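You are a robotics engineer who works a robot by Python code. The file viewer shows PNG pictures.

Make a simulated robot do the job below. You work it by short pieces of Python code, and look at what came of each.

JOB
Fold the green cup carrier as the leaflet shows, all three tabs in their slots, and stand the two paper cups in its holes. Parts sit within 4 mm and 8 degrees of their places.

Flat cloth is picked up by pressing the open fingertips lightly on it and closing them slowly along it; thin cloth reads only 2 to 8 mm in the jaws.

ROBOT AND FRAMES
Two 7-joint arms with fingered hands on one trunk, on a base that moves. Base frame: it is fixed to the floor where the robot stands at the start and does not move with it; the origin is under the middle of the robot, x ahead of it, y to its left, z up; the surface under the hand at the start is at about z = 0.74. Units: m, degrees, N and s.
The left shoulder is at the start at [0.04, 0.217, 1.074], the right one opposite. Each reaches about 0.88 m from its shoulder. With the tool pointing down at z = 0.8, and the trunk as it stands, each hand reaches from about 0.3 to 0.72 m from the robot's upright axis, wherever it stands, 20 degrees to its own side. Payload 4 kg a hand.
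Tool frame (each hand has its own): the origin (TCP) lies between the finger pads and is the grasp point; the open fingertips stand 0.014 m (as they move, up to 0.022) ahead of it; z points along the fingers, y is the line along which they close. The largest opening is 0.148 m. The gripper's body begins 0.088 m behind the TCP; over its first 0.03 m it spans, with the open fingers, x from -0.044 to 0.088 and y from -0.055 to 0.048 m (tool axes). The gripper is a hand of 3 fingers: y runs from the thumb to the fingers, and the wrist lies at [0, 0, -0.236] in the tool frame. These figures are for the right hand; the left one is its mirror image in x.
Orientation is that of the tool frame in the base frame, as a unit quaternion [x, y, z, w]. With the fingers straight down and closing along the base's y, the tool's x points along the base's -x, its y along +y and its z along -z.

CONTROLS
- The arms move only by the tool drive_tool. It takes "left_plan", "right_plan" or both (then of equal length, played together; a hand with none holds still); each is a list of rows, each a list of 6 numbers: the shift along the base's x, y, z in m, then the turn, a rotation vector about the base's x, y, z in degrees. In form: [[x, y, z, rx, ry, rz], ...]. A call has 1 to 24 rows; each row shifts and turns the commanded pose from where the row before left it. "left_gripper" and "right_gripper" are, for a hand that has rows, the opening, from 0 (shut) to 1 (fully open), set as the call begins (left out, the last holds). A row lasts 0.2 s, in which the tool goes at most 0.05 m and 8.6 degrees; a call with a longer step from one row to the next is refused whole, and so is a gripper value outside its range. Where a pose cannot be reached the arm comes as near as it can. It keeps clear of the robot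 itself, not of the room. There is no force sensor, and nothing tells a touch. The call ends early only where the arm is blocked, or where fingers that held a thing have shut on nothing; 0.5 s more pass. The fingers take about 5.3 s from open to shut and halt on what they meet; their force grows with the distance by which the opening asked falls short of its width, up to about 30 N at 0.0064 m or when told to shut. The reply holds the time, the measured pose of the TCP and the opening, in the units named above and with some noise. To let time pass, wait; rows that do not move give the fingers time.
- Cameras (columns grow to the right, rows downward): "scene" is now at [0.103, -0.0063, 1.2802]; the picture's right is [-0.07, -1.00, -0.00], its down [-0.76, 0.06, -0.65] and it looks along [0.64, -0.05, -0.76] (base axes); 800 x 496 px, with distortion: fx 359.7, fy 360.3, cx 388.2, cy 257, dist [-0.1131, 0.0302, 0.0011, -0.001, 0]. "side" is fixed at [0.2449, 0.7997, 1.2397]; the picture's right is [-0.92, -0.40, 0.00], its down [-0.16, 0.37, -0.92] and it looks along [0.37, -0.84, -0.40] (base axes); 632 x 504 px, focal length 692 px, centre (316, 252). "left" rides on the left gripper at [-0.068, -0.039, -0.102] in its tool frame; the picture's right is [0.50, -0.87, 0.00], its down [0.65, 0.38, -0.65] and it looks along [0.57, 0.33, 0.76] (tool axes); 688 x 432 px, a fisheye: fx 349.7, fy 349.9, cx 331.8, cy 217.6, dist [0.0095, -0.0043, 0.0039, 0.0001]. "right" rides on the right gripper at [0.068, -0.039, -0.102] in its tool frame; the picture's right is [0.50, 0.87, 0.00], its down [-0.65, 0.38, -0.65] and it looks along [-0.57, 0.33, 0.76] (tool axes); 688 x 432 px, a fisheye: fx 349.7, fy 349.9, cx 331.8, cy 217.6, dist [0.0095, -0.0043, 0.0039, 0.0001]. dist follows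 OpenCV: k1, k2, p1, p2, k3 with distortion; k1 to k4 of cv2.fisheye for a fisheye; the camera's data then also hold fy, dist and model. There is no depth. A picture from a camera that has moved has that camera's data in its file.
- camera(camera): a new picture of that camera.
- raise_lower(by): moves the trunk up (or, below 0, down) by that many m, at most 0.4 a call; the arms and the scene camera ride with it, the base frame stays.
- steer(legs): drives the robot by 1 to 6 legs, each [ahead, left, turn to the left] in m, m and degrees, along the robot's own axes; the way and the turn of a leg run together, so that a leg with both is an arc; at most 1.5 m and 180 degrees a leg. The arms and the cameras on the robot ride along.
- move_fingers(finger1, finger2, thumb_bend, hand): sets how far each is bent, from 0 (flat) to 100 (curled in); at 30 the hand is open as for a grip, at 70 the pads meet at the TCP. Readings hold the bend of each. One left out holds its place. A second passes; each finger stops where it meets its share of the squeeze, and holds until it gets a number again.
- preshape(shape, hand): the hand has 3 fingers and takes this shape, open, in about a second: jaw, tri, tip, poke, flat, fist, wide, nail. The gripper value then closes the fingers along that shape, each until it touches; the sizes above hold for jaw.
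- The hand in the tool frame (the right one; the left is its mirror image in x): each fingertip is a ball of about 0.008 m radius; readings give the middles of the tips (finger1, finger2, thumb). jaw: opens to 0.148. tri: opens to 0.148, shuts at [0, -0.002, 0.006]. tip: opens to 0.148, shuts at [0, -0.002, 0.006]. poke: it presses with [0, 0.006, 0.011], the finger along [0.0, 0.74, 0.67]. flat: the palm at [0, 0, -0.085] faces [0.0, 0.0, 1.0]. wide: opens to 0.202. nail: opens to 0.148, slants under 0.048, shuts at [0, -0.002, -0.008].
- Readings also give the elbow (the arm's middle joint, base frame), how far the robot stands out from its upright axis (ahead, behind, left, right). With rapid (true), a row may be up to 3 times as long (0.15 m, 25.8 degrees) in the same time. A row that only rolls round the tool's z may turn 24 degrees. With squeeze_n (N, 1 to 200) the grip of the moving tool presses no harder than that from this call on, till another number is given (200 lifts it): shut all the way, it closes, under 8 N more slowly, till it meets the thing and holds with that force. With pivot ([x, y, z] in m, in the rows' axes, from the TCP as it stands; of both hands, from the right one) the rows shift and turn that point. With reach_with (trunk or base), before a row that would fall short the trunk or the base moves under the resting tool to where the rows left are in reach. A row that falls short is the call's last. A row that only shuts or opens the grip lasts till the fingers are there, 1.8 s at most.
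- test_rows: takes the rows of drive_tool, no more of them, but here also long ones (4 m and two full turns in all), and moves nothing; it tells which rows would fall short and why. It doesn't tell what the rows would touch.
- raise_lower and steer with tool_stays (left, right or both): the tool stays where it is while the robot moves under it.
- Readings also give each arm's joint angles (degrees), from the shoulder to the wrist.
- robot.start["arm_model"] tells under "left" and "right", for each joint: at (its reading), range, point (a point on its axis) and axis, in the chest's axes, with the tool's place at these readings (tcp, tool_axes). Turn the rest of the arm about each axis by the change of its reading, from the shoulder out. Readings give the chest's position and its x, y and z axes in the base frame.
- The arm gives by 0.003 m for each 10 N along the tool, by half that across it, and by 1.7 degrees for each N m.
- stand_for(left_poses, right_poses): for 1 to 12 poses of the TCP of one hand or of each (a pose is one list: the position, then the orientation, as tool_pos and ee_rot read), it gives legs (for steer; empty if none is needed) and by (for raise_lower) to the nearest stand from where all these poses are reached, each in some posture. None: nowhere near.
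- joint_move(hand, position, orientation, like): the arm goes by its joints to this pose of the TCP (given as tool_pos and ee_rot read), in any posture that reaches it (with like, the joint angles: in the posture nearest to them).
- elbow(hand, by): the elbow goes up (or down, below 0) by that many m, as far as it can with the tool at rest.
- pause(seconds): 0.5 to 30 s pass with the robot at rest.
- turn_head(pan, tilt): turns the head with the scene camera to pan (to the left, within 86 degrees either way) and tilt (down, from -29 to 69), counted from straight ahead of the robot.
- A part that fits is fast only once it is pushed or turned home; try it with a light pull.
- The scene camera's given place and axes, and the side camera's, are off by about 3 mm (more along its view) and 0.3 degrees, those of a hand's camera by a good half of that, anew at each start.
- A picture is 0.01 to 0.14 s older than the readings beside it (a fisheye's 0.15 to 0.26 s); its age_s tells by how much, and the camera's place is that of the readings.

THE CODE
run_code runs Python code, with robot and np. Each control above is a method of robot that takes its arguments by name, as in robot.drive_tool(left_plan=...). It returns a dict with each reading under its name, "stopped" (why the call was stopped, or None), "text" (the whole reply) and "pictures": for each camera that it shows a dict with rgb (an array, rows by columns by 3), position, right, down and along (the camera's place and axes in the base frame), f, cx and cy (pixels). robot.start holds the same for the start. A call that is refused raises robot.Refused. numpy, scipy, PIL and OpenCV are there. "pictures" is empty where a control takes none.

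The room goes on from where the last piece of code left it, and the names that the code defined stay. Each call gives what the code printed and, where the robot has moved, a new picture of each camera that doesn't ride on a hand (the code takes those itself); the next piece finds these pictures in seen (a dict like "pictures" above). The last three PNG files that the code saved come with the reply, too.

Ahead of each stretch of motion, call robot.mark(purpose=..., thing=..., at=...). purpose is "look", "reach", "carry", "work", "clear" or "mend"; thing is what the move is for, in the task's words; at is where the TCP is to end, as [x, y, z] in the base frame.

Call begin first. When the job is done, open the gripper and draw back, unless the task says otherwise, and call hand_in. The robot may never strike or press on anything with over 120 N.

Request:
begin()

```text
The code runs in /workdir/runs/start0.
clock: 0.0
left_tool_pos: [0.4702, 0.109, 0.9926]
left_ee_rot: [-0.001, 1.0, 0.0, 0.0]
left_gripper_width: 0.1479
left_shape: jaw
left_bend: [30.0, 30.0, 30.0]
left_fingertips: [[-0.0707, 0.0407, 0.0063], [0.0715, 0.0414, 0.0056], [0.0002, -0.0819, 0.0064]]
left_joint angles: [110.9, 28.4, -91.0, 99.8, -110.1, 117.6, -57.3]
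left_elbow: [0.357, 0.3644, 1.19]
right_tool_pos: [0.4114, -0.1898, 0.9882]
right_ee_rot: [0.0, 1.0, 0.0, -0.001]
right_gripper_width: 0.1479
right_shape: jaw
right_bend: [30.0, 30.0, 30.0]
right_fingertips: [[0.0713, 0.0406, 0.0058], [-0.0713, 0.041, 0.006], [0.0002, -0.0821, 0.0059]]
right_joint angles: [101.7, 42.3, -75.1, 116.4, -121.8, 134.6, 117.7]
right_elbow: [0.3196, -0.4386, 1.1375]
trunk travel left (down, up): [-0.244, 0.262]
robot x, y, heading: [-0.002, -0.0014, 0.1]
stands out: [0.565, 0.276, 0.425, 0.512]
chest position: [0.0039, -0.0012, 1.0733]
chest axes: [[1.0, 0.0, -0.0046], [0.0, 1.0, 0.0004], [0.0046, -0.0004, 1.0]]
head pan, tilt: [-4.2, 49.5]
at 0 s; pictures: scene, side
```

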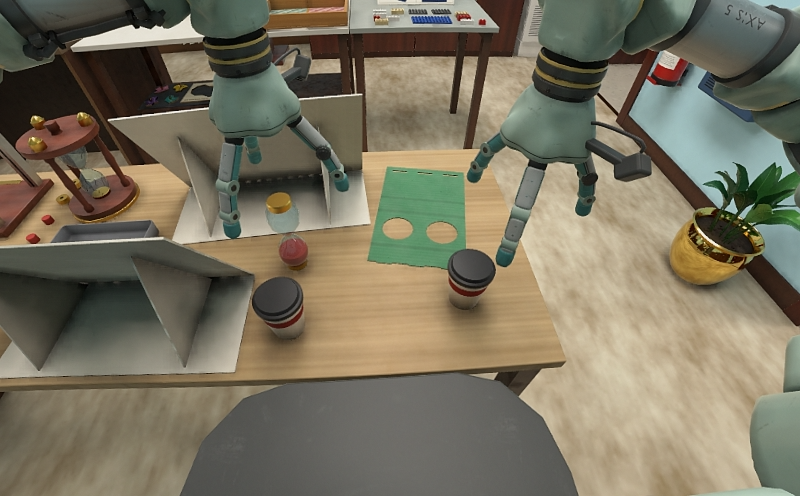

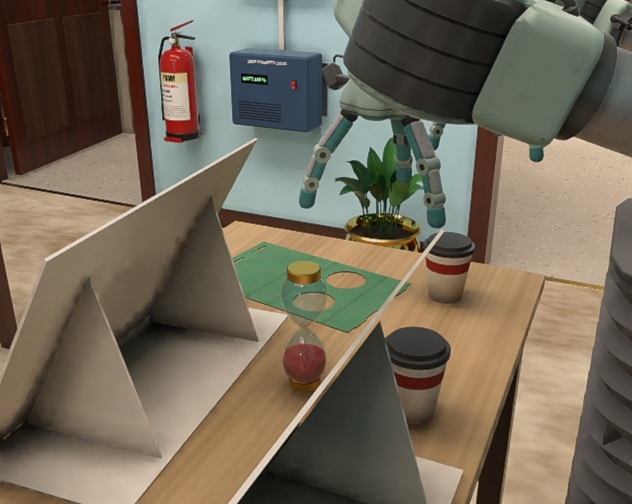

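```python
from PIL import Image
import cv2, os
print(robot.start.keys())
def save(p,name,scale=1,crop=None):
    im=Image.fromarray(np.asarray(p['rgb']).astype(np.uint8))
    if crop: im=im.crop(crop)
    if scale!=1: im=im.resize((int(im.width*scale),int(im.height*scale)),Image.LANCZOS)
    im.save(name)
P={}
for c in ['scene','side','left','right']:
    r=robot.camera(camera=c)
    P[c]=r['pictures'][c]
    print(c,{k:v for k,v in P[c].items() if k!='rgb'})
save(P['left'],'l.png',2);save(P['right'],'r.png',2);save(P['scene'],'s.png',6,(340,140,540,330))
print(robot.start['arm_model'])
print([m for m in dir(robot) if not m.startswith('_')])
```

```text
dict_keys(['stopped', 'text', 'clock', 'left_tool_pos', 'left_ee_rot', 'left_gripper_width', 'left_shape', 'left_bend', 'left_fingertips', 'left_joint angles', 'left_elbow', 'right_tool_pos', 'right_ee_rot', 'right_gripper_width', 'right_shape', 'right_bend', 'right_fingertips', 'right_joint angles', 'right_elbow', 'trunk travel left (down, up)', 'robot x, y, heading', 'stands out', 'chest position', 'chest axes', 'head pan, tilt', 'pictures', 'arm_model'])
scene {'position': array([ 0.103 , -0.0063,  1.2802]), 'right': array([-7.380e-02, -9.973e-01, -1.000e-04]), 'down': array([-0.7614,  0.0564, -0.6458]), 'along': array([ 0.644 , -0.0476, -0.7635]), 'f': 359.7, 'cx': 388.2, 'cy': 257.0, 'fy': 360.3, 'dist': array([-0.1131,  0.0302,  0.0011, -0.001 ,  0.    ]), 'model': 'radial', 'age_s': 0.123}
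side {'position': array([0.2449, 0.7997, 1.2397]), 'right': array([-0.9152, -0.403 ,  0.    ]), 'down': array([-0.1614,  0.3665, -0.9163]), 'along': array([ 0.3693, -0.8386, -0.4004]), 'f': 692.4, 'cx': 316.0, 'cy': 252.0, 'age_s': 0.11}
left {'position': array([0.5376, 0.0712, 1.0938]), 'right': array([-0.5003, -0.8659,  0.0009]), 'down': array([-0.6546,  0.3789,  0.6541]), 'along': array([-0.5667,  0.3267, -0.7563]), 'f': 349.7, 'cx': 331.8, 'cy': 217.6, 'fy': 349.9, 'dist': array([ 0.0095, -0.0043,  0.0039,  0.0001]), 'model': 'fisheye', 'age_s': 0.159}
right {'position': array([ 0.3446, -0.2278,  1.0897]), 'right': array([-0.4997,  0.8662,  0.0019]), 'down': array([0.657 , 0.3776, 0.6525]), 'along': array([ 0.5644,  0.3273, -0.7578]), 'f': 349.7, 'cx': 331.8, 'cy': 217.6, 'fy': 349.9, 'dist': array([ 0.0095, -0.0043,  0.0039,  0.0001]), 'model': 'fisheye', 'age_s': 0.207}
{'left': {'at': [110.91, 28.36, -90.95, 99.75, -110.08, 117.65, -57.32], 'range': [[-66.0, 170.0], [-23.0, 147.0], [-147.0, 147.0], [2.0, 144.0], [-164.0, 164.0], [-164.0, 164.0], [-172.0, 172.0]], 'point': [[0.0351, 0.1469, 0.0009], [0.0351, 0.217, 0.0009], [0.125, 0.2691, 0.0357], [0.3483, 0.3641, 0.1216], [0.4019, 0.2895, 0.1407], [0.4592, 0.1105, 0.1597], [0.4597, 0.1105, 0.1047]], 'axis': [[0.0, -1.0, 0.0004], [-0.3611, 0.0004, 0.9325], [-0.8206, -0.4752, -0.3176], [0.3537, 0.0142, -0.9352], [-0.3034, 0.9475, -0.1004], [0.4626, 0.7294, 0.504], [-0.0083, 0.0001, 1.0]], 'slides': [False, False, False, False, False, False, False], 'tcp': [0.4612, 0.1105, -0.076], 'tool_axes': [[-1.0, -0.0011, -0.0083], [-0.0011, 1.0, -0.0001], [0.0083, -0.0001, -1.0]]}, 'right': {'at': [101.69, 42.31, -75.07, 116.37, -121.81, 134.63, 117.66], 'range': [[-66.0, 170.0], [-23.0, 147.0], [-147.0, 147.0], [2.0, 144.0],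 [-164.0, 164.0], [-164.0, 164.0], [-172.0, 172.0]], 'point': [[0.0351, -0.146, 0.001], [0.0351, -0.2161, 0.0011], [0.1144, -0.2898, 0.0179], [0.3169, -0.4404, 0.0687], [0.362, -0.3655, 0.1027], [0.4, -0.1881, 0.1552], [0.4004, -0.1881, 0.1002]], 'axis': [[0.0, -1.0, 0.0004], [0.207, -0.0004, -0.9783], [0.7235, -0.673, 0.1534], [-0.3697, -0.1901, 0.9095], [0.2009, 0.9393, 0.278], [-0.3984, 0.7667, -0.5035], [0.0078, -0.0002, -1.0]], 'slides': [False, False, False, False, False, False, False], 'tcp': [0.4018, -0.1881, -0.0804], 'tool_axes': [[-1.0, -0.0005, -0.0079], [-0.0005, 1.0, -0.0002], [0.0078, -0.0002, -1.0]]}}
['Refused', 'start']
at 0 s; pictures: l.png, r.png, s.png
```

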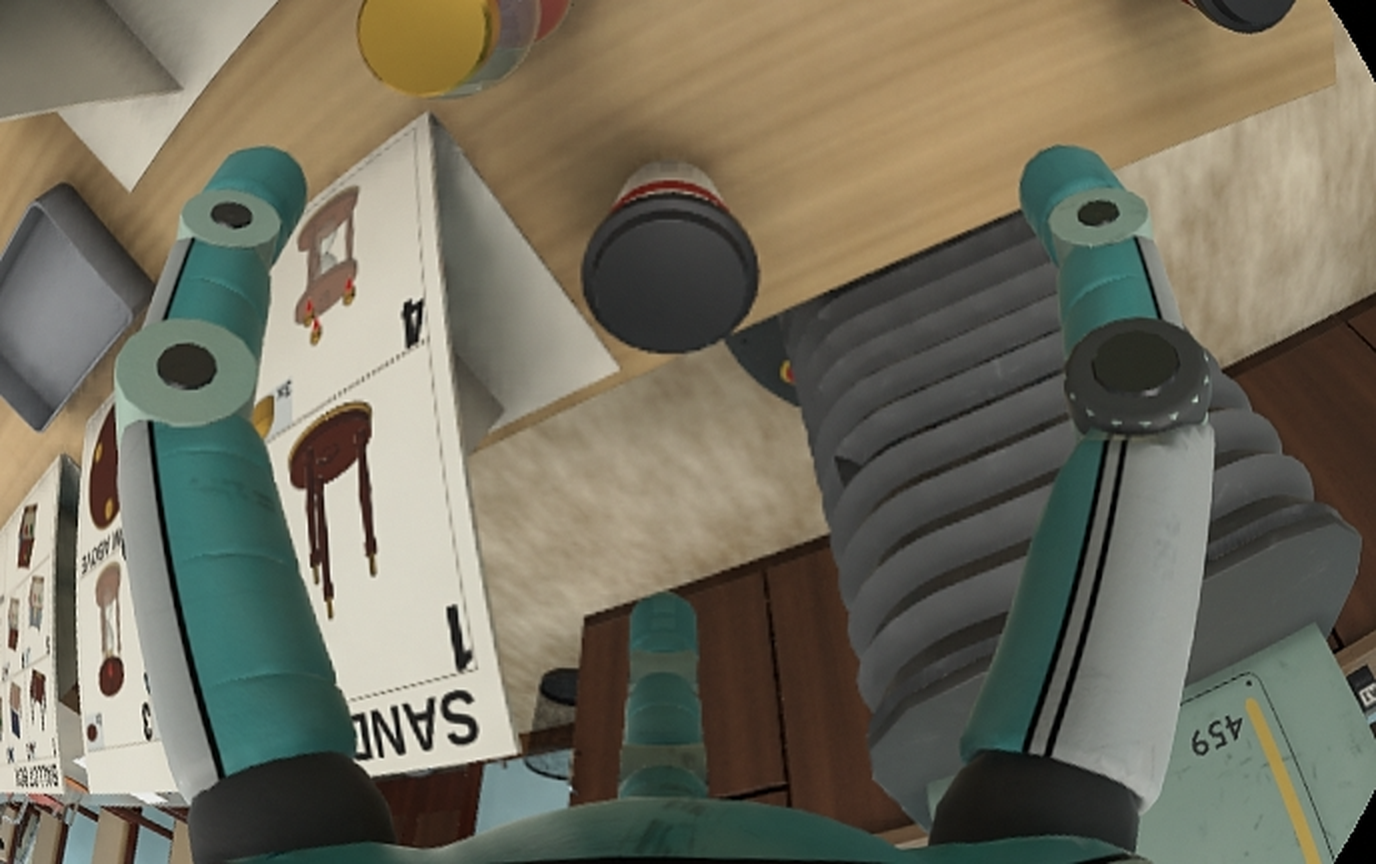

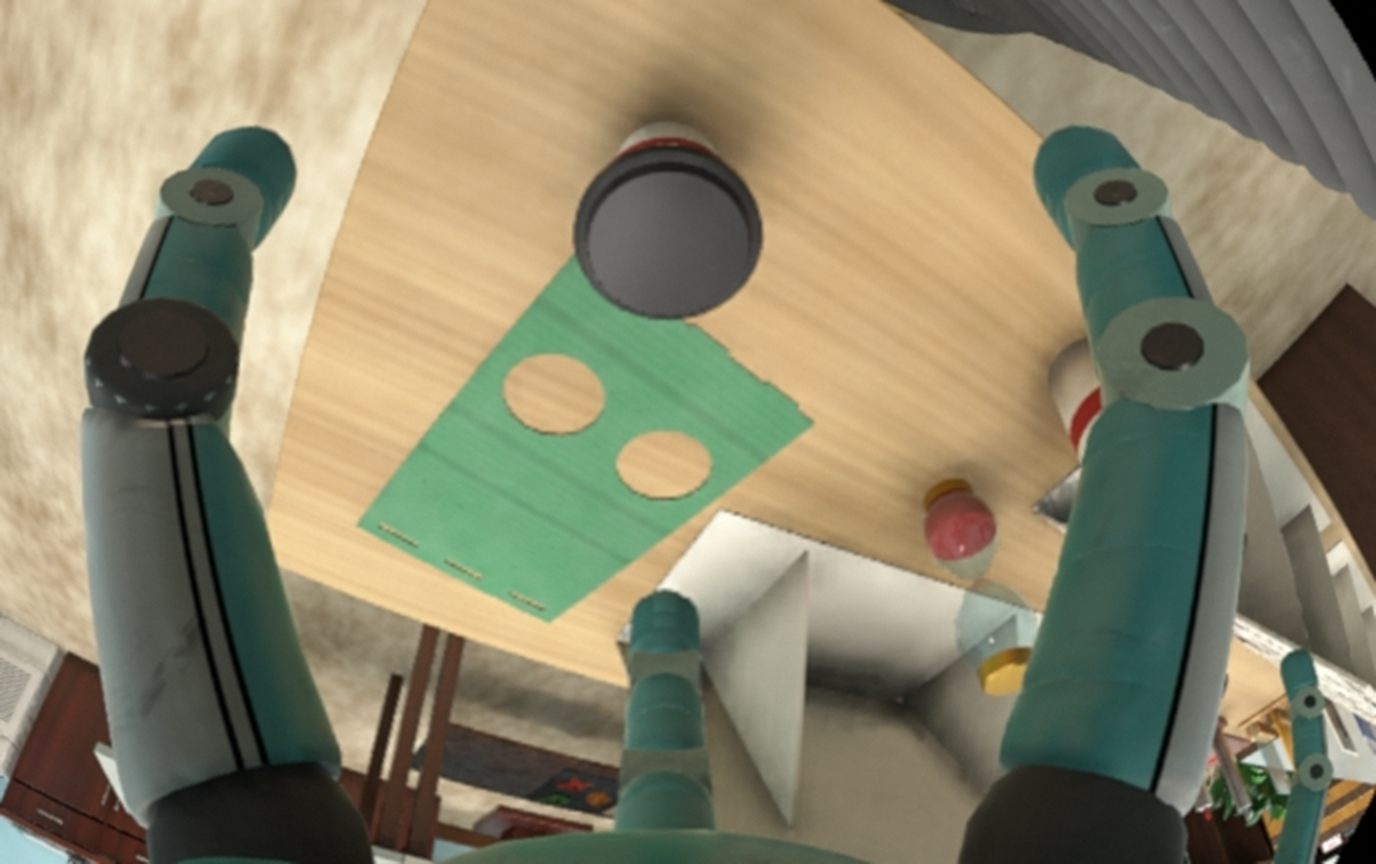

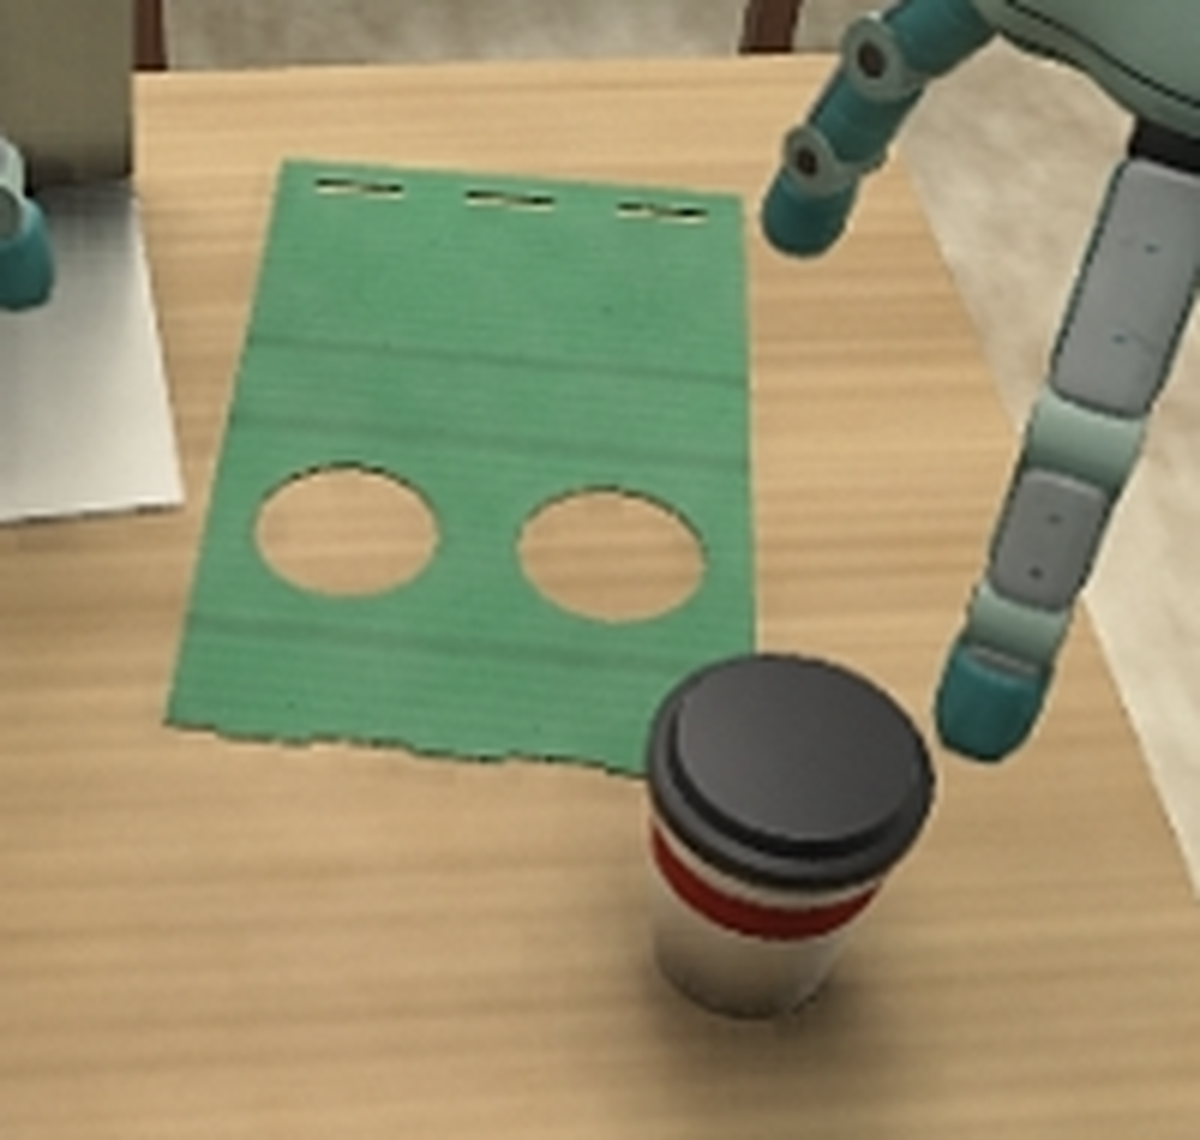

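```python
from scipy.spatial.transform import Rotation as Rot
from scipy.optimize import least_squares
np.set_printoptions(precision=4,suppress=True,linewidth=150)
def Kof(p): return np.array([[p['f'],0,p['cx']],[0,p.get('fy',p['f']),p['cy']],[0,0,1.]])
def Rof(p):
    M=np.array([p['right'],p['down'],p['along']],float).T
    u,s,v=np.linalg.svd(M); return u@v
def ray(p,uv):
    pt=np.array([[uv]],float)
    if p.get('model')=='fisheye': n=cv2.fisheye.undistortPoints(pt,Kof(p),np.array(p['dist'],float))[0,0]
    elif 'dist' in p: n=cv2.undistortPointsIter(pt,Kof(p),np.array(p['dist'],float),None,None,(3,100,1e-9))[0,0]
    else: n=np.array([(uv[0]-p['cx'])/p['f'],(uv[1]-p['cy'])/p['f']])
    d=Rof(p)@np.array([n[0],n[1],1]); return np.array(p['position'],float),d/np.linalg.norm(d)
def onz(p,uv,z):
    o,d=ray(p,uv); return o+d*(z-o[2])/d[2]
def proj(p,X):
    X=np.atleast_2d(np.array(X,float)); c=(X-p['position'])@Rof(p)
    if p.get('model')=='fisheye':
        r=np.hypot(c[:,0],c[:,1]); th=np.arctan2(r,c[:,2]); k=p['dist']
        td=th*(1+k[0]*th**2+k[1]*th**4+k[2]*th**6+k[3]*th**8)
        return np.c_[p['cx']+p['f']*td*c[:,0]/r,p['cy']+p['fy']*td*c[:,1]/r]
    return cv2.projectPoints(c,np.zeros(3),np.zeros(3),Kof(p),np.array(p.get('dist',np.zeros(5)),float))[0][:,0]
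def tri(*obs):
    A=np.zeros((3,3));b=np.zeros(3);rs=[]
    for p,uv in obs:
        o,d=ray(p,uv);M=np.eye(3)-np.outer(d,d);A+=M;b+=M@o;rs.append((o,M))
    X=np.linalg.solve(A,b); return X,[round(float(np.linalg.norm(M@(X-o))),4) for o,M in rs]
S=P['scene'];D=P['side'];Rr=P['right'];L=P['left']
def sc(x,y): return (340+x/6-0.5,140+y/6-0.5)
def r2(x,y): return (x/2-0.5,y/2-0.5)
print('far left',tri((S,sc(283,160)),(Rr,r2(551,622))))
print('far right',tri((S,sc(743,197)),(Rr,r2(359,524)),(D,(267,242))))
print('near left',tri((S,sc(165,720)),(Rr,r2(813,424)),(D,(348,331))))
print('stand top right',tri((S,(362,94)),(D,(256,139))),'top left',tri((S,(110,119)),(D,(46,260))))
print('stand base near right',tri((S,(369.5,223)),(D,(284,312)),(Rr,r2(722,511))))
print('stand foot',onz(S,(362,169),.745))
print('near stand top right',tri((S,(254,275)),(D,(443,230)),(L,r2(430,114))))
print('hourglass top',tri((S,(278,200)),(D,(304,267))))
print('cup R top',tri((S,sc(793,747)),(D,(450,241)),(Rr,r2(668,241))))
print('cup L top',tri((S,(277,296)),(D,(417,341)),(L,r2(671,285))))
for n,uv in dict(tnr=(566,362),tfr=(487,149),tf=(362,152),tn=(0,388)).items(): print(n,onz(S,uv,.74))
save(D,'d.png',4,(200,200,500,440))
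```

```text
far left (array([ 0.8421, -0.0572,  0.7467]), [0.0039, 0.0039])
far right (array([ 0.8035, -0.2423,  0.7465]), [0.0049, 0.003, 0.0018])
near left (array([0.5471, 0.0011, 0.7454]), [0.0029, 0.0028, 0.0002])
stand top right (array([ 0.6887, -0.006 ,  1.0073]), [0.0018, 0.0018]) top left (array([0.6616, 0.4112, 1.0063]), [0.0027, 0.0027])
stand base near right (array([ 0.6482, -0.0066,  0.7464]), [0.0013, 0.0042, 0.0054])
stand foot [0.844 0.004 0.745]
near stand top right (array([0.4434, 0.1332, 0.9344]), [0.054, 0.0574, 0.0883])
hourglass top (array([0.5522, 0.138 , 0.903 ]), [0.0012, 0.0012])
cup R top (array([ 0.4486, -0.1663,  0.8362]), [0.0036, 0.0006, 0.0036])
cup L top (array([0.4137, 0.138 , 0.8359]), [0.0004, 0.0015, 0.0014])
tnr [ 0.3149 -0.3121  0.74  ]
tfr [ 0.9204 -0.3351  0.74  ]
tf [0.9265 0.0023 0.74  ]
tn [0.328  0.6112 0.74  ]
at 0 s; pictures: d.png
```

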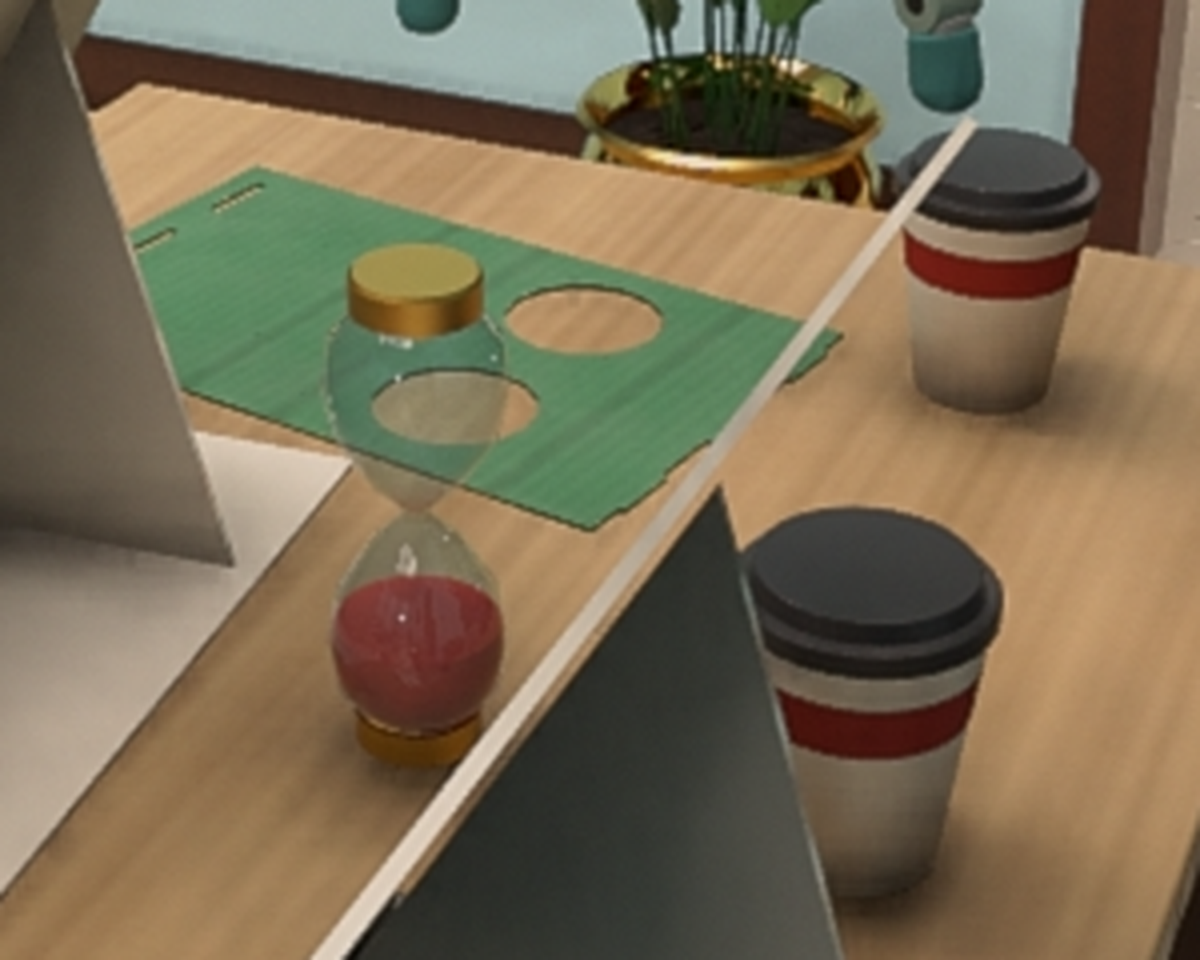

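```python
def avg(c,n=8):
    ps=[robot.camera(camera=c)['pictures'][c] for i in range(n)]
    p=dict(ps[-1]); p['rgb']=np.mean([np.asarray(q['rgb'],float) for q in ps],0)
    for k in ['position','right','down','along']: p[k]=np.mean([q[k] for q in ps],0)
    return p
def rect(p,o,ex,ey,w,h,res):
    u,v=np.meshgrid(np.arange(w)*res,np.arange(h)*res)
    X=np.array(o)+u.reshape(-1,1)*np.array(ex)+v.reshape(-1,1)*np.array(ey)
    m=proj(p,X).reshape(h,w,2).astype(np.float32)
    return cv2.remap(np.asarray(p['rgb']).astype(np.float32),m[...,0],m[...,1],cv2.INTER_CUBIC).clip(0,255).astype(np.uint8)
a=rect(S,(0.9,0.05,.742),(0,-1,0),(-1,0,0),700,900,.0005)
b=rect(Rr,(0.9,0.05,.742),(0,-1,0),(-1,0,0),700,900,.0005)
Image.fromarray(np.hstack([a,b])).save('top.png')
for n,uv in dict(pot=(700,280),wall1=(800,340),wall2=(615,125),leg=(468,148),leg2=(453,113),leg3=(600,110)).items(): print(n,onz(S,uv,0))
save(S,'s.png',2)
```

```text
pot [ 0.9314 -1.5643  0.    ]
wall1 [ 0.5915 -1.817   0.    ]
wall2 [ 2.3342 -1.8549  0.    ]
leg [ 2.0569 -0.6642  0.    ]
leg2 [ 2.5186 -0.6595  0.    ]
leg3 [ 2.5599 -1.8483  0.    ]
at 0 s; pictures: top.png, s.png
```

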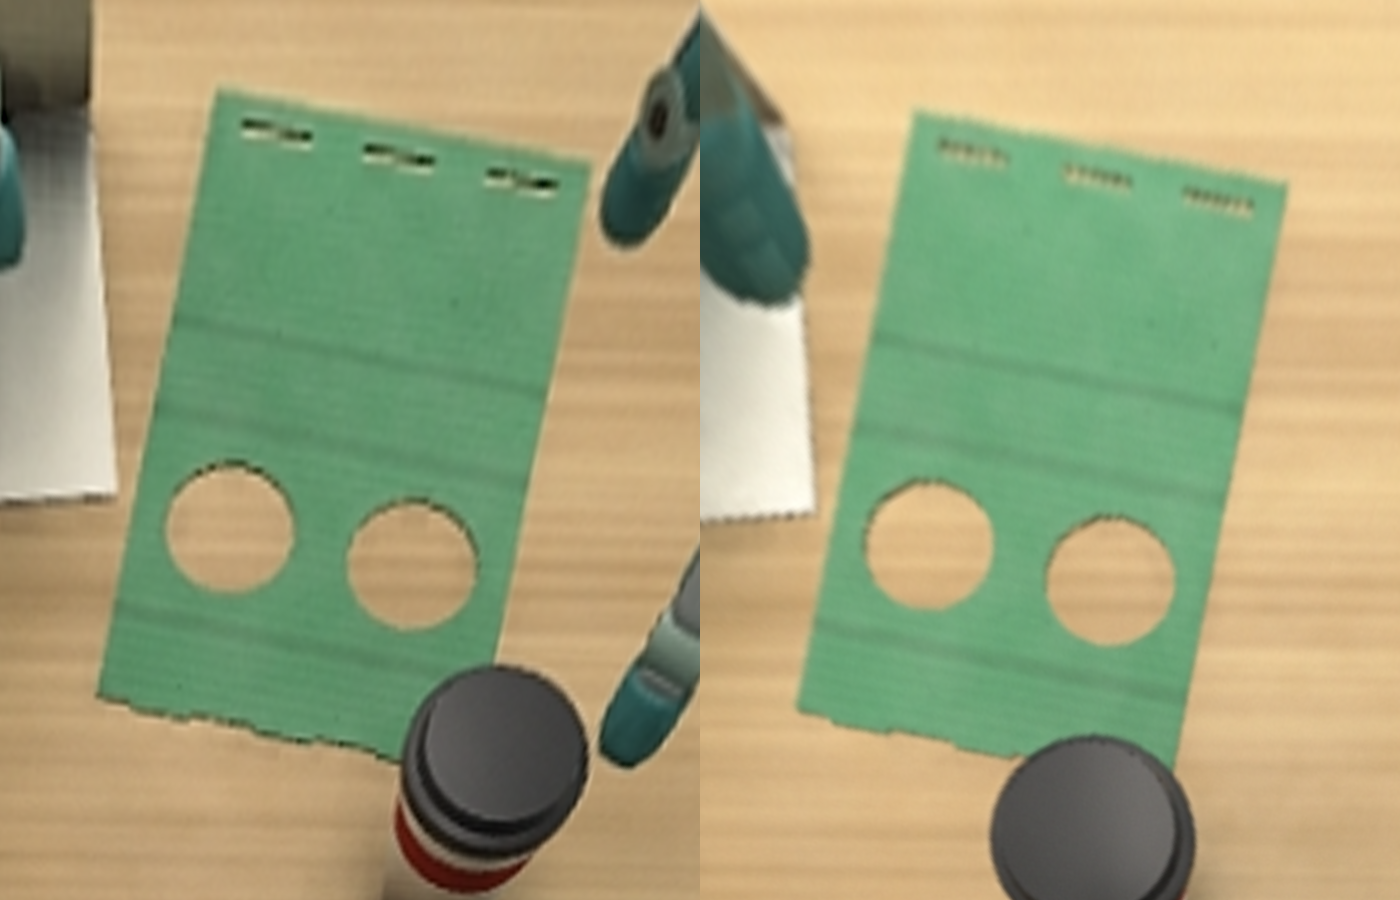

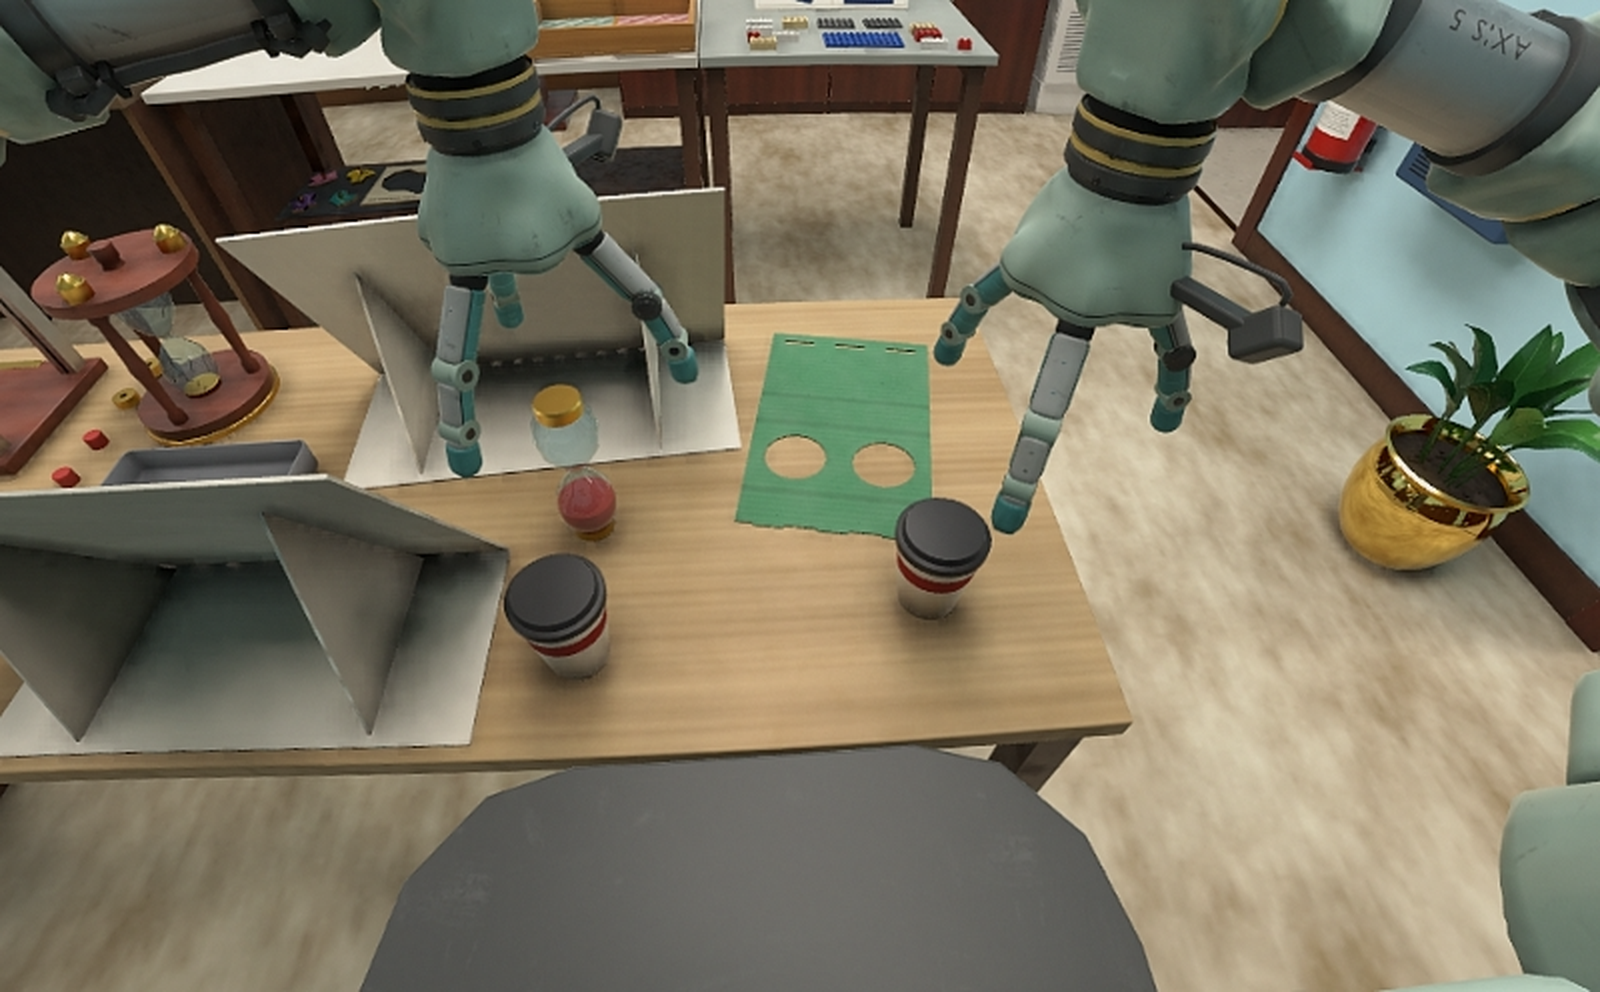

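```python
def rectm(p,o,ex,ey,w,h,res):
    im=rect(p,o,ex,ey,w,h,res)
    u,v=np.meshgrid(np.arange(w)*res,np.arange(h)*res)
    X=np.array(o)+u.reshape(-1,1)*np.array(ex)+v.reshape(-1,1)*np.array(ey)
    c=(X-p['position'])@Rof(p); ok=(c[:,2]/np.linalg.norm(c,axis=1)>0.38).reshape(h,w)
    im[~ok]=0; return im
ims=[]
for p in [S,Rr,L]:
    im=rectm(p,(1.6,0.6,0),(0,-1,0),(-1,0,0),500,560,.005)
    cv2.circle(im,(120,320),56,(255,0,0),1); cv2.rectangle(im,(0,136),(185,257),(0,255,0),1); ims.append(im)
Image.fromarray(np.hstack(ims)).save('floor.png')
AM=robot.start['arm_model']
def fk(hand,q):
    m=AM[hand];R=np.eye(3);t=np.zeros(3);pts=[]
    for i in range(7):
        a=np.array(m['axis'][i]);a=a/np.linalg.norm(a);p=np.array(m['point'][i])
        pts.append(R@p+t)
        Ri=cv2.Rodrigues(a*np.radians(q[i]-m['at'][i]))[0]
        t=R@(p-Ri@p)+t;R=R@Ri
    return R@np.array(m['tcp'])+t,R@np.array(m['tool_axes']).T,np.array(pts)
for h in AM:
    print(h,*fk(h,AM[h]['at']),sep='\n')
    print(*fk(h,[0]*7),sep='\n')
print(tri((D,(625,200)),(S,(245,398))))
print(onz(L,r2(727,340),.3),onz(L,r2(760,385),.3),onz(L,r2(800,405),.3))
import time
```

```text
left
[ 0.4612  0.1105 -0.076 ]
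[[-1.     -0.0011  0.0083]
 [-0.0011  1.     -0.0001]
 [-0.0083 -0.0001 -1.    ]]
[[0.0351 0.1469 0.0009]
 [0.0351 0.217  0.0009]
 [0.125  0.2691 0.0357]
 [0.3483 0.3641 0.1216]
 [0.4019 0.2895 0.1407]
 [0.4592 0.1105 0.1597]
 [0.4597 0.1105 0.1047]]
[ 0.0391  0.2167 -0.8778]
[[ 0.0001  1.      0.0046]
 [ 1.     -0.0001 -0.0003]
 [-0.0003  0.0046 -1.    ]]
[[ 0.0351  0.1469  0.0009]
 [ 0.0351  0.217   0.0009]
 [ 0.0356  0.217  -0.1087]
 [ 0.0669  0.2169 -0.3642]
 [ 0.0372  0.2168 -0.4532]
 [ 0.038   0.2168 -0.6421]
 [ 0.0383  0.2167 -0.6971]]
right
[ 0.4018 -0.1881 -0.0804]
[[-1.     -0.0005  0.0078]
 [-0.0005  1.     -0.0002]
 [-0.0079 -0.0002 -1.    ]]
[[ 0.0351 -0.146   0.001 ]
 [ 0.0351 -0.2161  0.0011]
 [ 0.1144 -0.2898  0.0179]
 [ 0.3169 -0.4404  0.0687]
 [ 0.362  -0.3655  0.1027]
 [ 0.4    -0.1881  0.1552]
 [ 0.4004 -0.1881  0.1002]]
[ 0.0393 -0.2163 -0.8775]
[[-0.      1.      0.0046]
 [ 1.      0.     -0.0004]
 [-0.0005  0.0046 -1.    ]]
[[ 0.0351 -0.146   0.001 ]
 [ 0.0352 -0.2161  0.001 ]
 [ 0.0357 -0.2161 -0.1085]
 [ 0.0668 -0.2161 -0.3641]
 [ 0.0372 -0.2162 -0.4531]
 [ 0.0381 -0.2162 -0.6419]
 [ 0.0384 -0.2163 -0.6969]]
(array([0.2136, 0.0946, 1.0116]), [0.0137, 0.0137])
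[0.0493 0.2551 0.3   ] [-0.0418  0.2485  0.3   ] [-0.1042  0.2124  0.3   ]
at 0 s; pictures: floor.png
```

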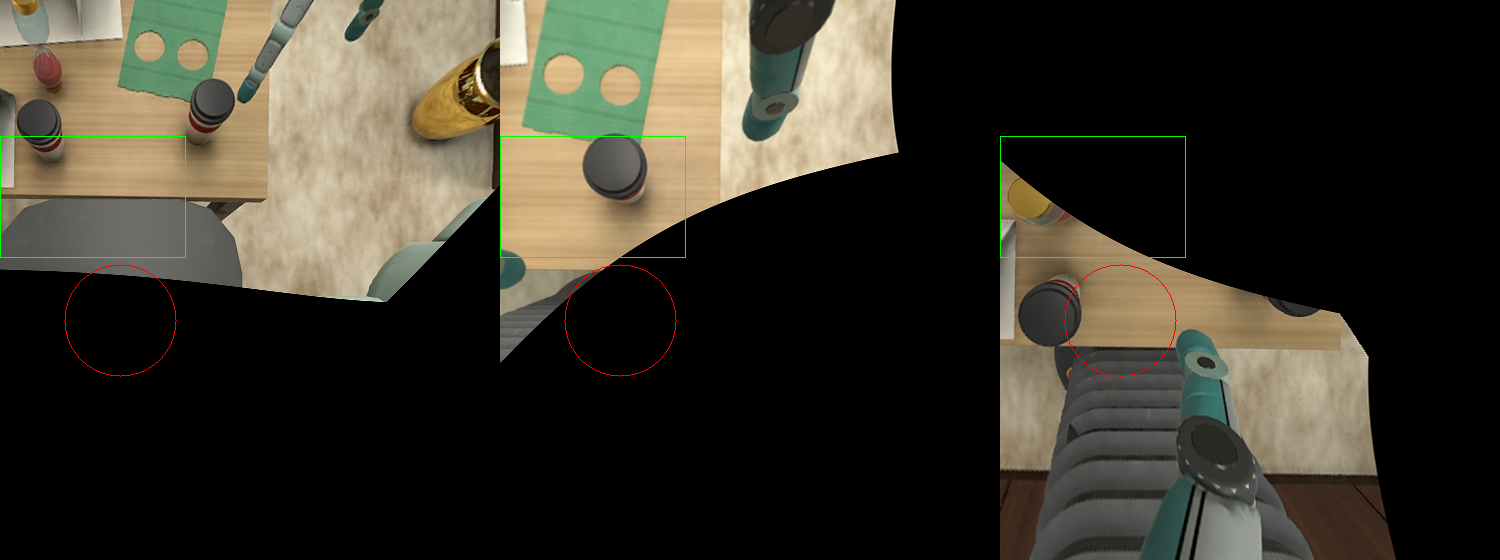

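```python
from scipy.interpolate import CubicSpline, PchipInterpolator
from scipy.spatial.transform import Slerp
ST=dict(robot.start)
def upd(r):
    ST.update({k:v for k,v in r.items() if k!='pictures'}); return r
def pose(h): return np.array(ST[h+'_tool_pos'],float),Rot.from_quat(ST[h+'_ee_rot'])
def rows_of(ps,Rs):
    return [[*map(float,ps[i+1]-ps[i]),*map(float,(Rs[i+1]*Rs[i].inv()).as_rotvec(degrees=True))] for i in range(len(ps)-1)]
def ease(n,a=0.25):
    t=(np.arange(n)+.5)/n; v=np.minimum(1,np.minimum(t,1-t)/a); return np.r_[0,np.cumsum(v)/v.sum()].clip(0,1)
def bez(pts,s):
    pts=np.array(pts,float);out=[]
    for t in s:
        q=pts.copy()
        while len(q)>1: q=q[:-1]*(1-t)+q[1:]*t
        out.append(q[0])
    return np.array(out)
def path(p0,R0,pts,R1,n,rspan=(0,1)):
    s=ease(n); fine=bez([p0]+list(pts),np.linspace(0,1,200))
    d=np.r_[0,np.cumsum(np.linalg.norm(np.diff(fine,axis=0),axis=1))]+np.linspace(0,1e-9,200)
    ps=np.array([np.interp(s*d[-1],d,fine[:,k]) for k in range(3)]).T
    rv=(R1*R0.inv()).as_rotvec(); sr=((s-rspan[0])/(rspan[1]-rspan[0])).clip(0,1)
    return ps,[Rot.from_rotvec(rv*t)*R0 for t in sr]
def show(r=None,hs=('left','right')):
    if r is not None: upd(r); print('stopped:',r['stopped'],'clock',r.get('clock'))
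    for h in hs: print(h,ST[h+'_tool_pos'],ST[h+'_ee_rot'],'w',ST[h+'_gripper_width'],'bend',ST[h+'_bend'],'\n  tips',ST[h+'_fingertips'],'\n  q',ST[h+'_joint angles'],'elbow',ST[h+'_elbow'])
CAM={'left':np.array([-.068,-.039,-.102]),'right':np.array([.068,-.039,-.102])}
TIPS=np.array([[.071,.041,.006],[-.071,.041,.006],[0,-.082,.006]])
p0,R0=pose('left')
R1=Rot.from_euler('y',-33,degrees=True)*Rot.from_euler('z',30,degrees=True)*R0
for cam in [(0.78,0.2,1.2),(0.77,.2,1.21),(0.79,.2,1.2)]:
    p1=np.array(cam)-R1.apply(CAM['left'])
    ps,Rs=path(p0,R0,[(0.5,0.12,1.13),p1],R1,14)
    print(p1,robot.test_rows(left_plan=rows_of(ps,Rs))['text'])
for p,R in zip(ps,Rs): print((p+R.apply(TIPS)).round(3).tolist())
print(robot.camera(camera='side').keys())
```

```text
[0.7698 0.1996 1.0718] every row is in reach
left fingertips at the last pose, as now bent (base frame): [[0.806, 0.272, 1.09], [0.703, 0.2, 1.023], [0.806, 0.13, 1.09]]
[0.7598 0.1996 1.0818] every row is in reach
left fingertips at the last pose, as now bent (base frame): [[0.796, 0.272, 1.1], [0.693, 0.201, 1.033], [0.796, 0.13, 1.1]]
[0.7798 0.1996 1.0718] every row is in reach
left fingertips at the last pose, as now bent (base frame): [[0.816, 0.272, 1.09], [0.713, 0.201, 1.023], [0.816, 0.13, 1.09]]
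[[0.399, 0.15, 0.987], [0.541, 0.15, 0.987], [0.47, 0.027, 0.987]]
[[0.4, 0.15, 0.991], [0.542, 0.151, 0.992], [0.472, 0.027, 0.992]]
[[0.404, 0.15, 1.003], [0.546, 0.154, 1.007], [0.478, 0.029, 1.006]]
[[0.414, 0.151, 1.021], [0.556, 0.16, 1.031], [0.493, 0.033, 1.029]]
[[0.437, 0.154, 1.041], [0.577, 0.17, 1.058], [0.52, 0.04, 1.055]]
[[0.466, 0.159, 1.053], [0.604, 0.182, 1.077], [0.554, 0.049, 1.073]]
[[0.497, 0.165, 1.059], [0.633, 0.195, 1.089], [0.589, 0.06, 1.084]]
[[0.531, 0.17, 1.059], [0.663, 0.207, 1.096], [0.626, 0.07, 1.091]]
[[0.565, 0.176, 1.056], [0.693, 0.22, 1.1], [0.663, 0.081, 1.095]]
[[0.599, 0.181, 1.05], [0.722, 0.232, 1.1], [0.7, 0.092, 1.096]]
[[0.634, 0.187, 1.043], [0.752, 0.244, 1.099], [0.736, 0.103, 1.095]]
[[0.669, 0.192, 1.035], [0.781, 0.256, 1.095], [0.772, 0.114, 1.093]]
[[0.694, 0.196, 1.028], [0.801, 0.264, 1.092], [0.797, 0.122, 1.091]]
[[0.709, 0.199, 1.024], [0.813, 0.269, 1.09], [0.813, 0.127, 1.09]]
[[0.714, 0.199, 1.022], [0.817, 0.271, 1.089], [0.818, 0.129, 1.089]]
dict_keys(['stopped', 'text', 'taken', 'pictures'])
at 0 s; pictures: scene, side
```

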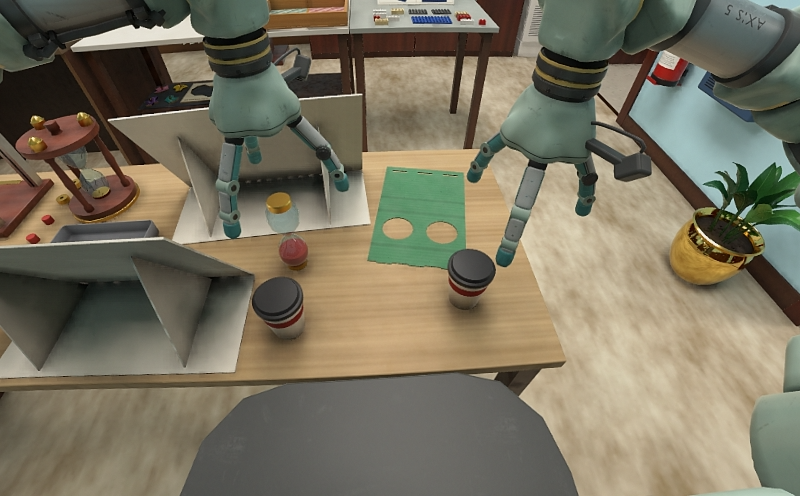

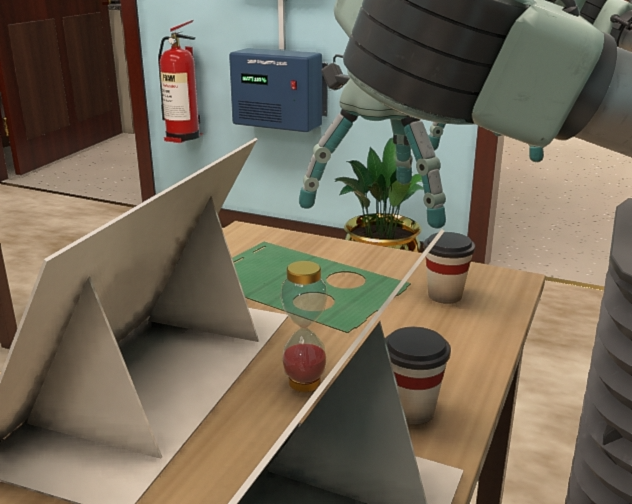

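```python
for tilt,cam in [(33,(0.80,0.2,1.22)),(33,(0.81,.2,1.22)),(38,(0.81,.2,1.21)),(38,(0.82,.2,1.21)),(33,(0.83,.2,1.22))]:
    R1=Rot.from_euler('y',-tilt,degrees=True)*Rot.from_euler('z',30,degrees=True)*R0
    p1=np.array(cam)-R1.apply(CAM['left'])
    ps,Rs=path(p0,R0,[(0.5,0.12,1.14),p1],R1,14)
    r=robot.test_rows(left_plan=rows_of(ps,Rs));print(tilt,cam,p1,r['text'])
print(r.keys())
```

```text
33 (0.8, 0.2, 1.22) [0.7898 0.1996 1.0918] left hand would fall short: row 13, 14 (row 13: the arm is stretched; short by 0.014 m and 1.0 degrees; the last pose is in reach with the trunk moved by 0.05 m; with reach_with the robot looks for a place from which the rows are in reach)
left fingertips at the last pose, as now bent (base frame): [[0.826, 0.272, 1.11], [0.723, 0.201, 1.043], [0.826, 0.13, 1.11]]
33 (0.81, 0.2, 1.22) [0.7998 0.1996 1.0918] left hand would fall short: row 12, 13, 14 (row 12: the arm is stretched; short by 0.017 m and 2.0 degrees; the last pose is in reach with the trunk moved by 0.1 m; with reach_with the robot looks for a place from which the rows are in reach)
left fingertips at the last pose, as now bent (base frame): [[0.836, 0.272, 1.11], [0.733, 0.201, 1.043], [0.836, 0.13, 1.11]]
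38 (0.81, 0.2, 1.21) [0.811  0.1996 1.0814] left hand would fall short: row 13 (row 13: the arm is stretched; short by 0.01 m and 1.0 degrees; the last pose is in reach with the trunk moved by 0.05 m; with reach_with the robot looks for a place from which the rows are in reach)
left fingertips at the last pose, as now bent (base frame): [[0.846, 0.272, 1.103], [0.749, 0.201, 1.027], [0.846, 0.13, 1.103]]
38 (0.82, 0.2, 1.21) [0.821  0.1996 1.0814] left hand would fall short: row 12, 13, 14 (row 12: the arm is stretched; short by 0.012 m and 1.0 degrees; the last pose is in reach with the trunk moved by 0.1 m; with reach_with the robot looks for a place from which the rows are in reach)
left fingertips at the last pose, as now bent (base frame): [[0.856, 0.272, 1.103], [0.759, 0.201, 1.027], [0.856, 0.13, 1.103]]
33 (0.83, 0.2, 1.22) [0.8198 0.1996 1.0918] left hand would fall short: row 11, 12, 13, 14 (row 11: the arm is stretched; short by 0.02 m and 2.0 degrees; no clear posture reaches the last pose from here; it does with the base 0.1 m ahead and 0.0 to the left; it does with the tool turned by [-6.0, -29.0, -4.0] degrees about the base axes; with reach_with the robot looks for a place from which the rows are in reach)
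left fingertips at the last pose, as now bent (base frame): [[0.856, 0.272, 1.11], [0.753, 0.201, 1.043], [0.857, 0.13, 1.11]]
dict_keys(['stopped', 'text', 'left hand would fall short', 'left fingertips at the last pose, as now bent (base frame)', 'pictures'])
at 0 s; pictures: scene, side
```

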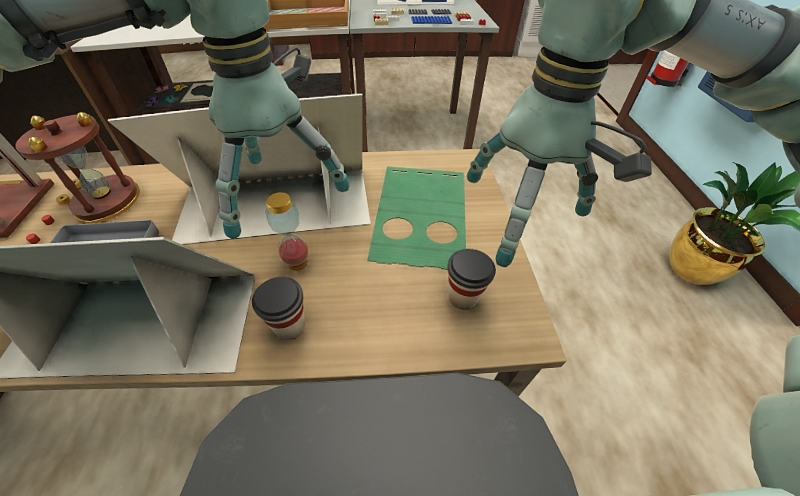

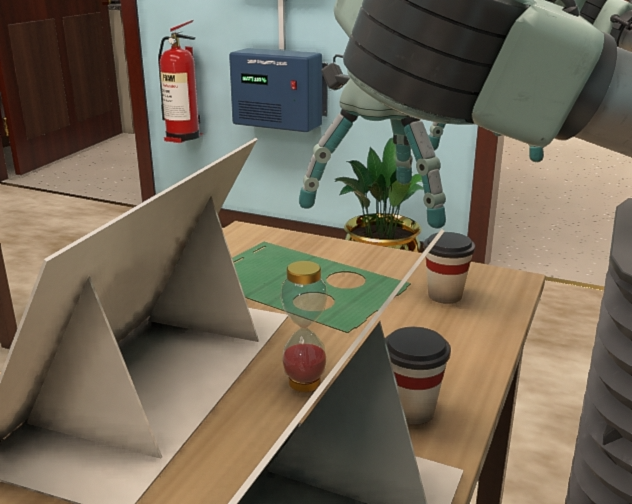

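```python
R1=Rot.from_euler('y',-38,degrees=True)*Rot.from_euler('z',30,degrees=True)*R0
p1=np.array((0.80,.2,1.2))-R1.apply(CAM['left'])
ps,Rs=path(p0,R0,[(0.52,0.12,1.10),(0.70,0.18,1.125),p1],R1,14)
rows=rows_of(ps,Rs)
t=robot.test_rows(left_plan=rows)['text'];print(t)
print(np.array([p+R.apply(TIPS[0]) for p,R in zip(ps,Rs)]))
if t.startswith('every'):
    robot.mark(purpose='look',thing='leaflet',at=p1.tolist())
    show(robot.drive_tool(left_plan=rows),['left'])
    print(ST['chest position'])
    L1=avg('left')
    save(L1,'l.png',2)
    tr=np.array([0.6887,-0.006,1.0073]);tl=np.array([0.6616,0.4112,1.0063]);ft=np.array([.844,.004,.745])
    ex=(tl-tr)/np.linalg.norm(tl-tr);ey=(ft-tr)/np.linalg.norm(ft-tr)
    Image.fromarray(rect(L1,tr-.02*ex-.02*ey,ex,ey,1500,1150,.0003)).save('leaf.png')
```

```text
every row is in reach
left fingertips at the last pose, as now bent (base frame): [[0.836, 0.272, 1.093], [0.739, 0.201, 1.017], [0.836, 0.13, 1.093]]
[[0.3991 0.1499 0.9866]
 [0.4012 0.1499 0.9905]
 [0.4083 0.1503 1.0017]
 [0.4234 0.1519 1.0182]
 [0.4495 0.1559 1.0363]
 [0.4796 0.161  1.049 ]
 [0.5124 0.1668 1.0569]
 [0.547  0.1728 1.0607]
 [0.5828 0.1789 1.0606]
 [0.6194 0.1848 1.0569]
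 [0.6565 0.1903 1.0494]
 [0.6936 0.195  1.038 ]
 [0.7198 0.1978 1.0269]
 [0.7351 0.1991 1.019 ]
 [0.7401 0.1995 1.0162]]
stopped: None clock 3.9
left [0.8024, 0.2002, 1.071] [-0.245, 0.913, -0.084, 0.315] w 0.1479 bend [30.0, 30.0, 30.0] 
  tips [[-0.0707, 0.0407, 0.0063], [0.0715, 0.0414, 0.0056], [0.0002, -0.0819, 0.0064]] 
  q [106.8, 9.9, -88.7, 26.2, -121.2, 82.9, -66.5] elbow [0.386, 0.2521, 1.1788]
[0.0059, -0.0001, 1.0737]
at 4 s; pictures: scene, side, l.png, leaf.png
```

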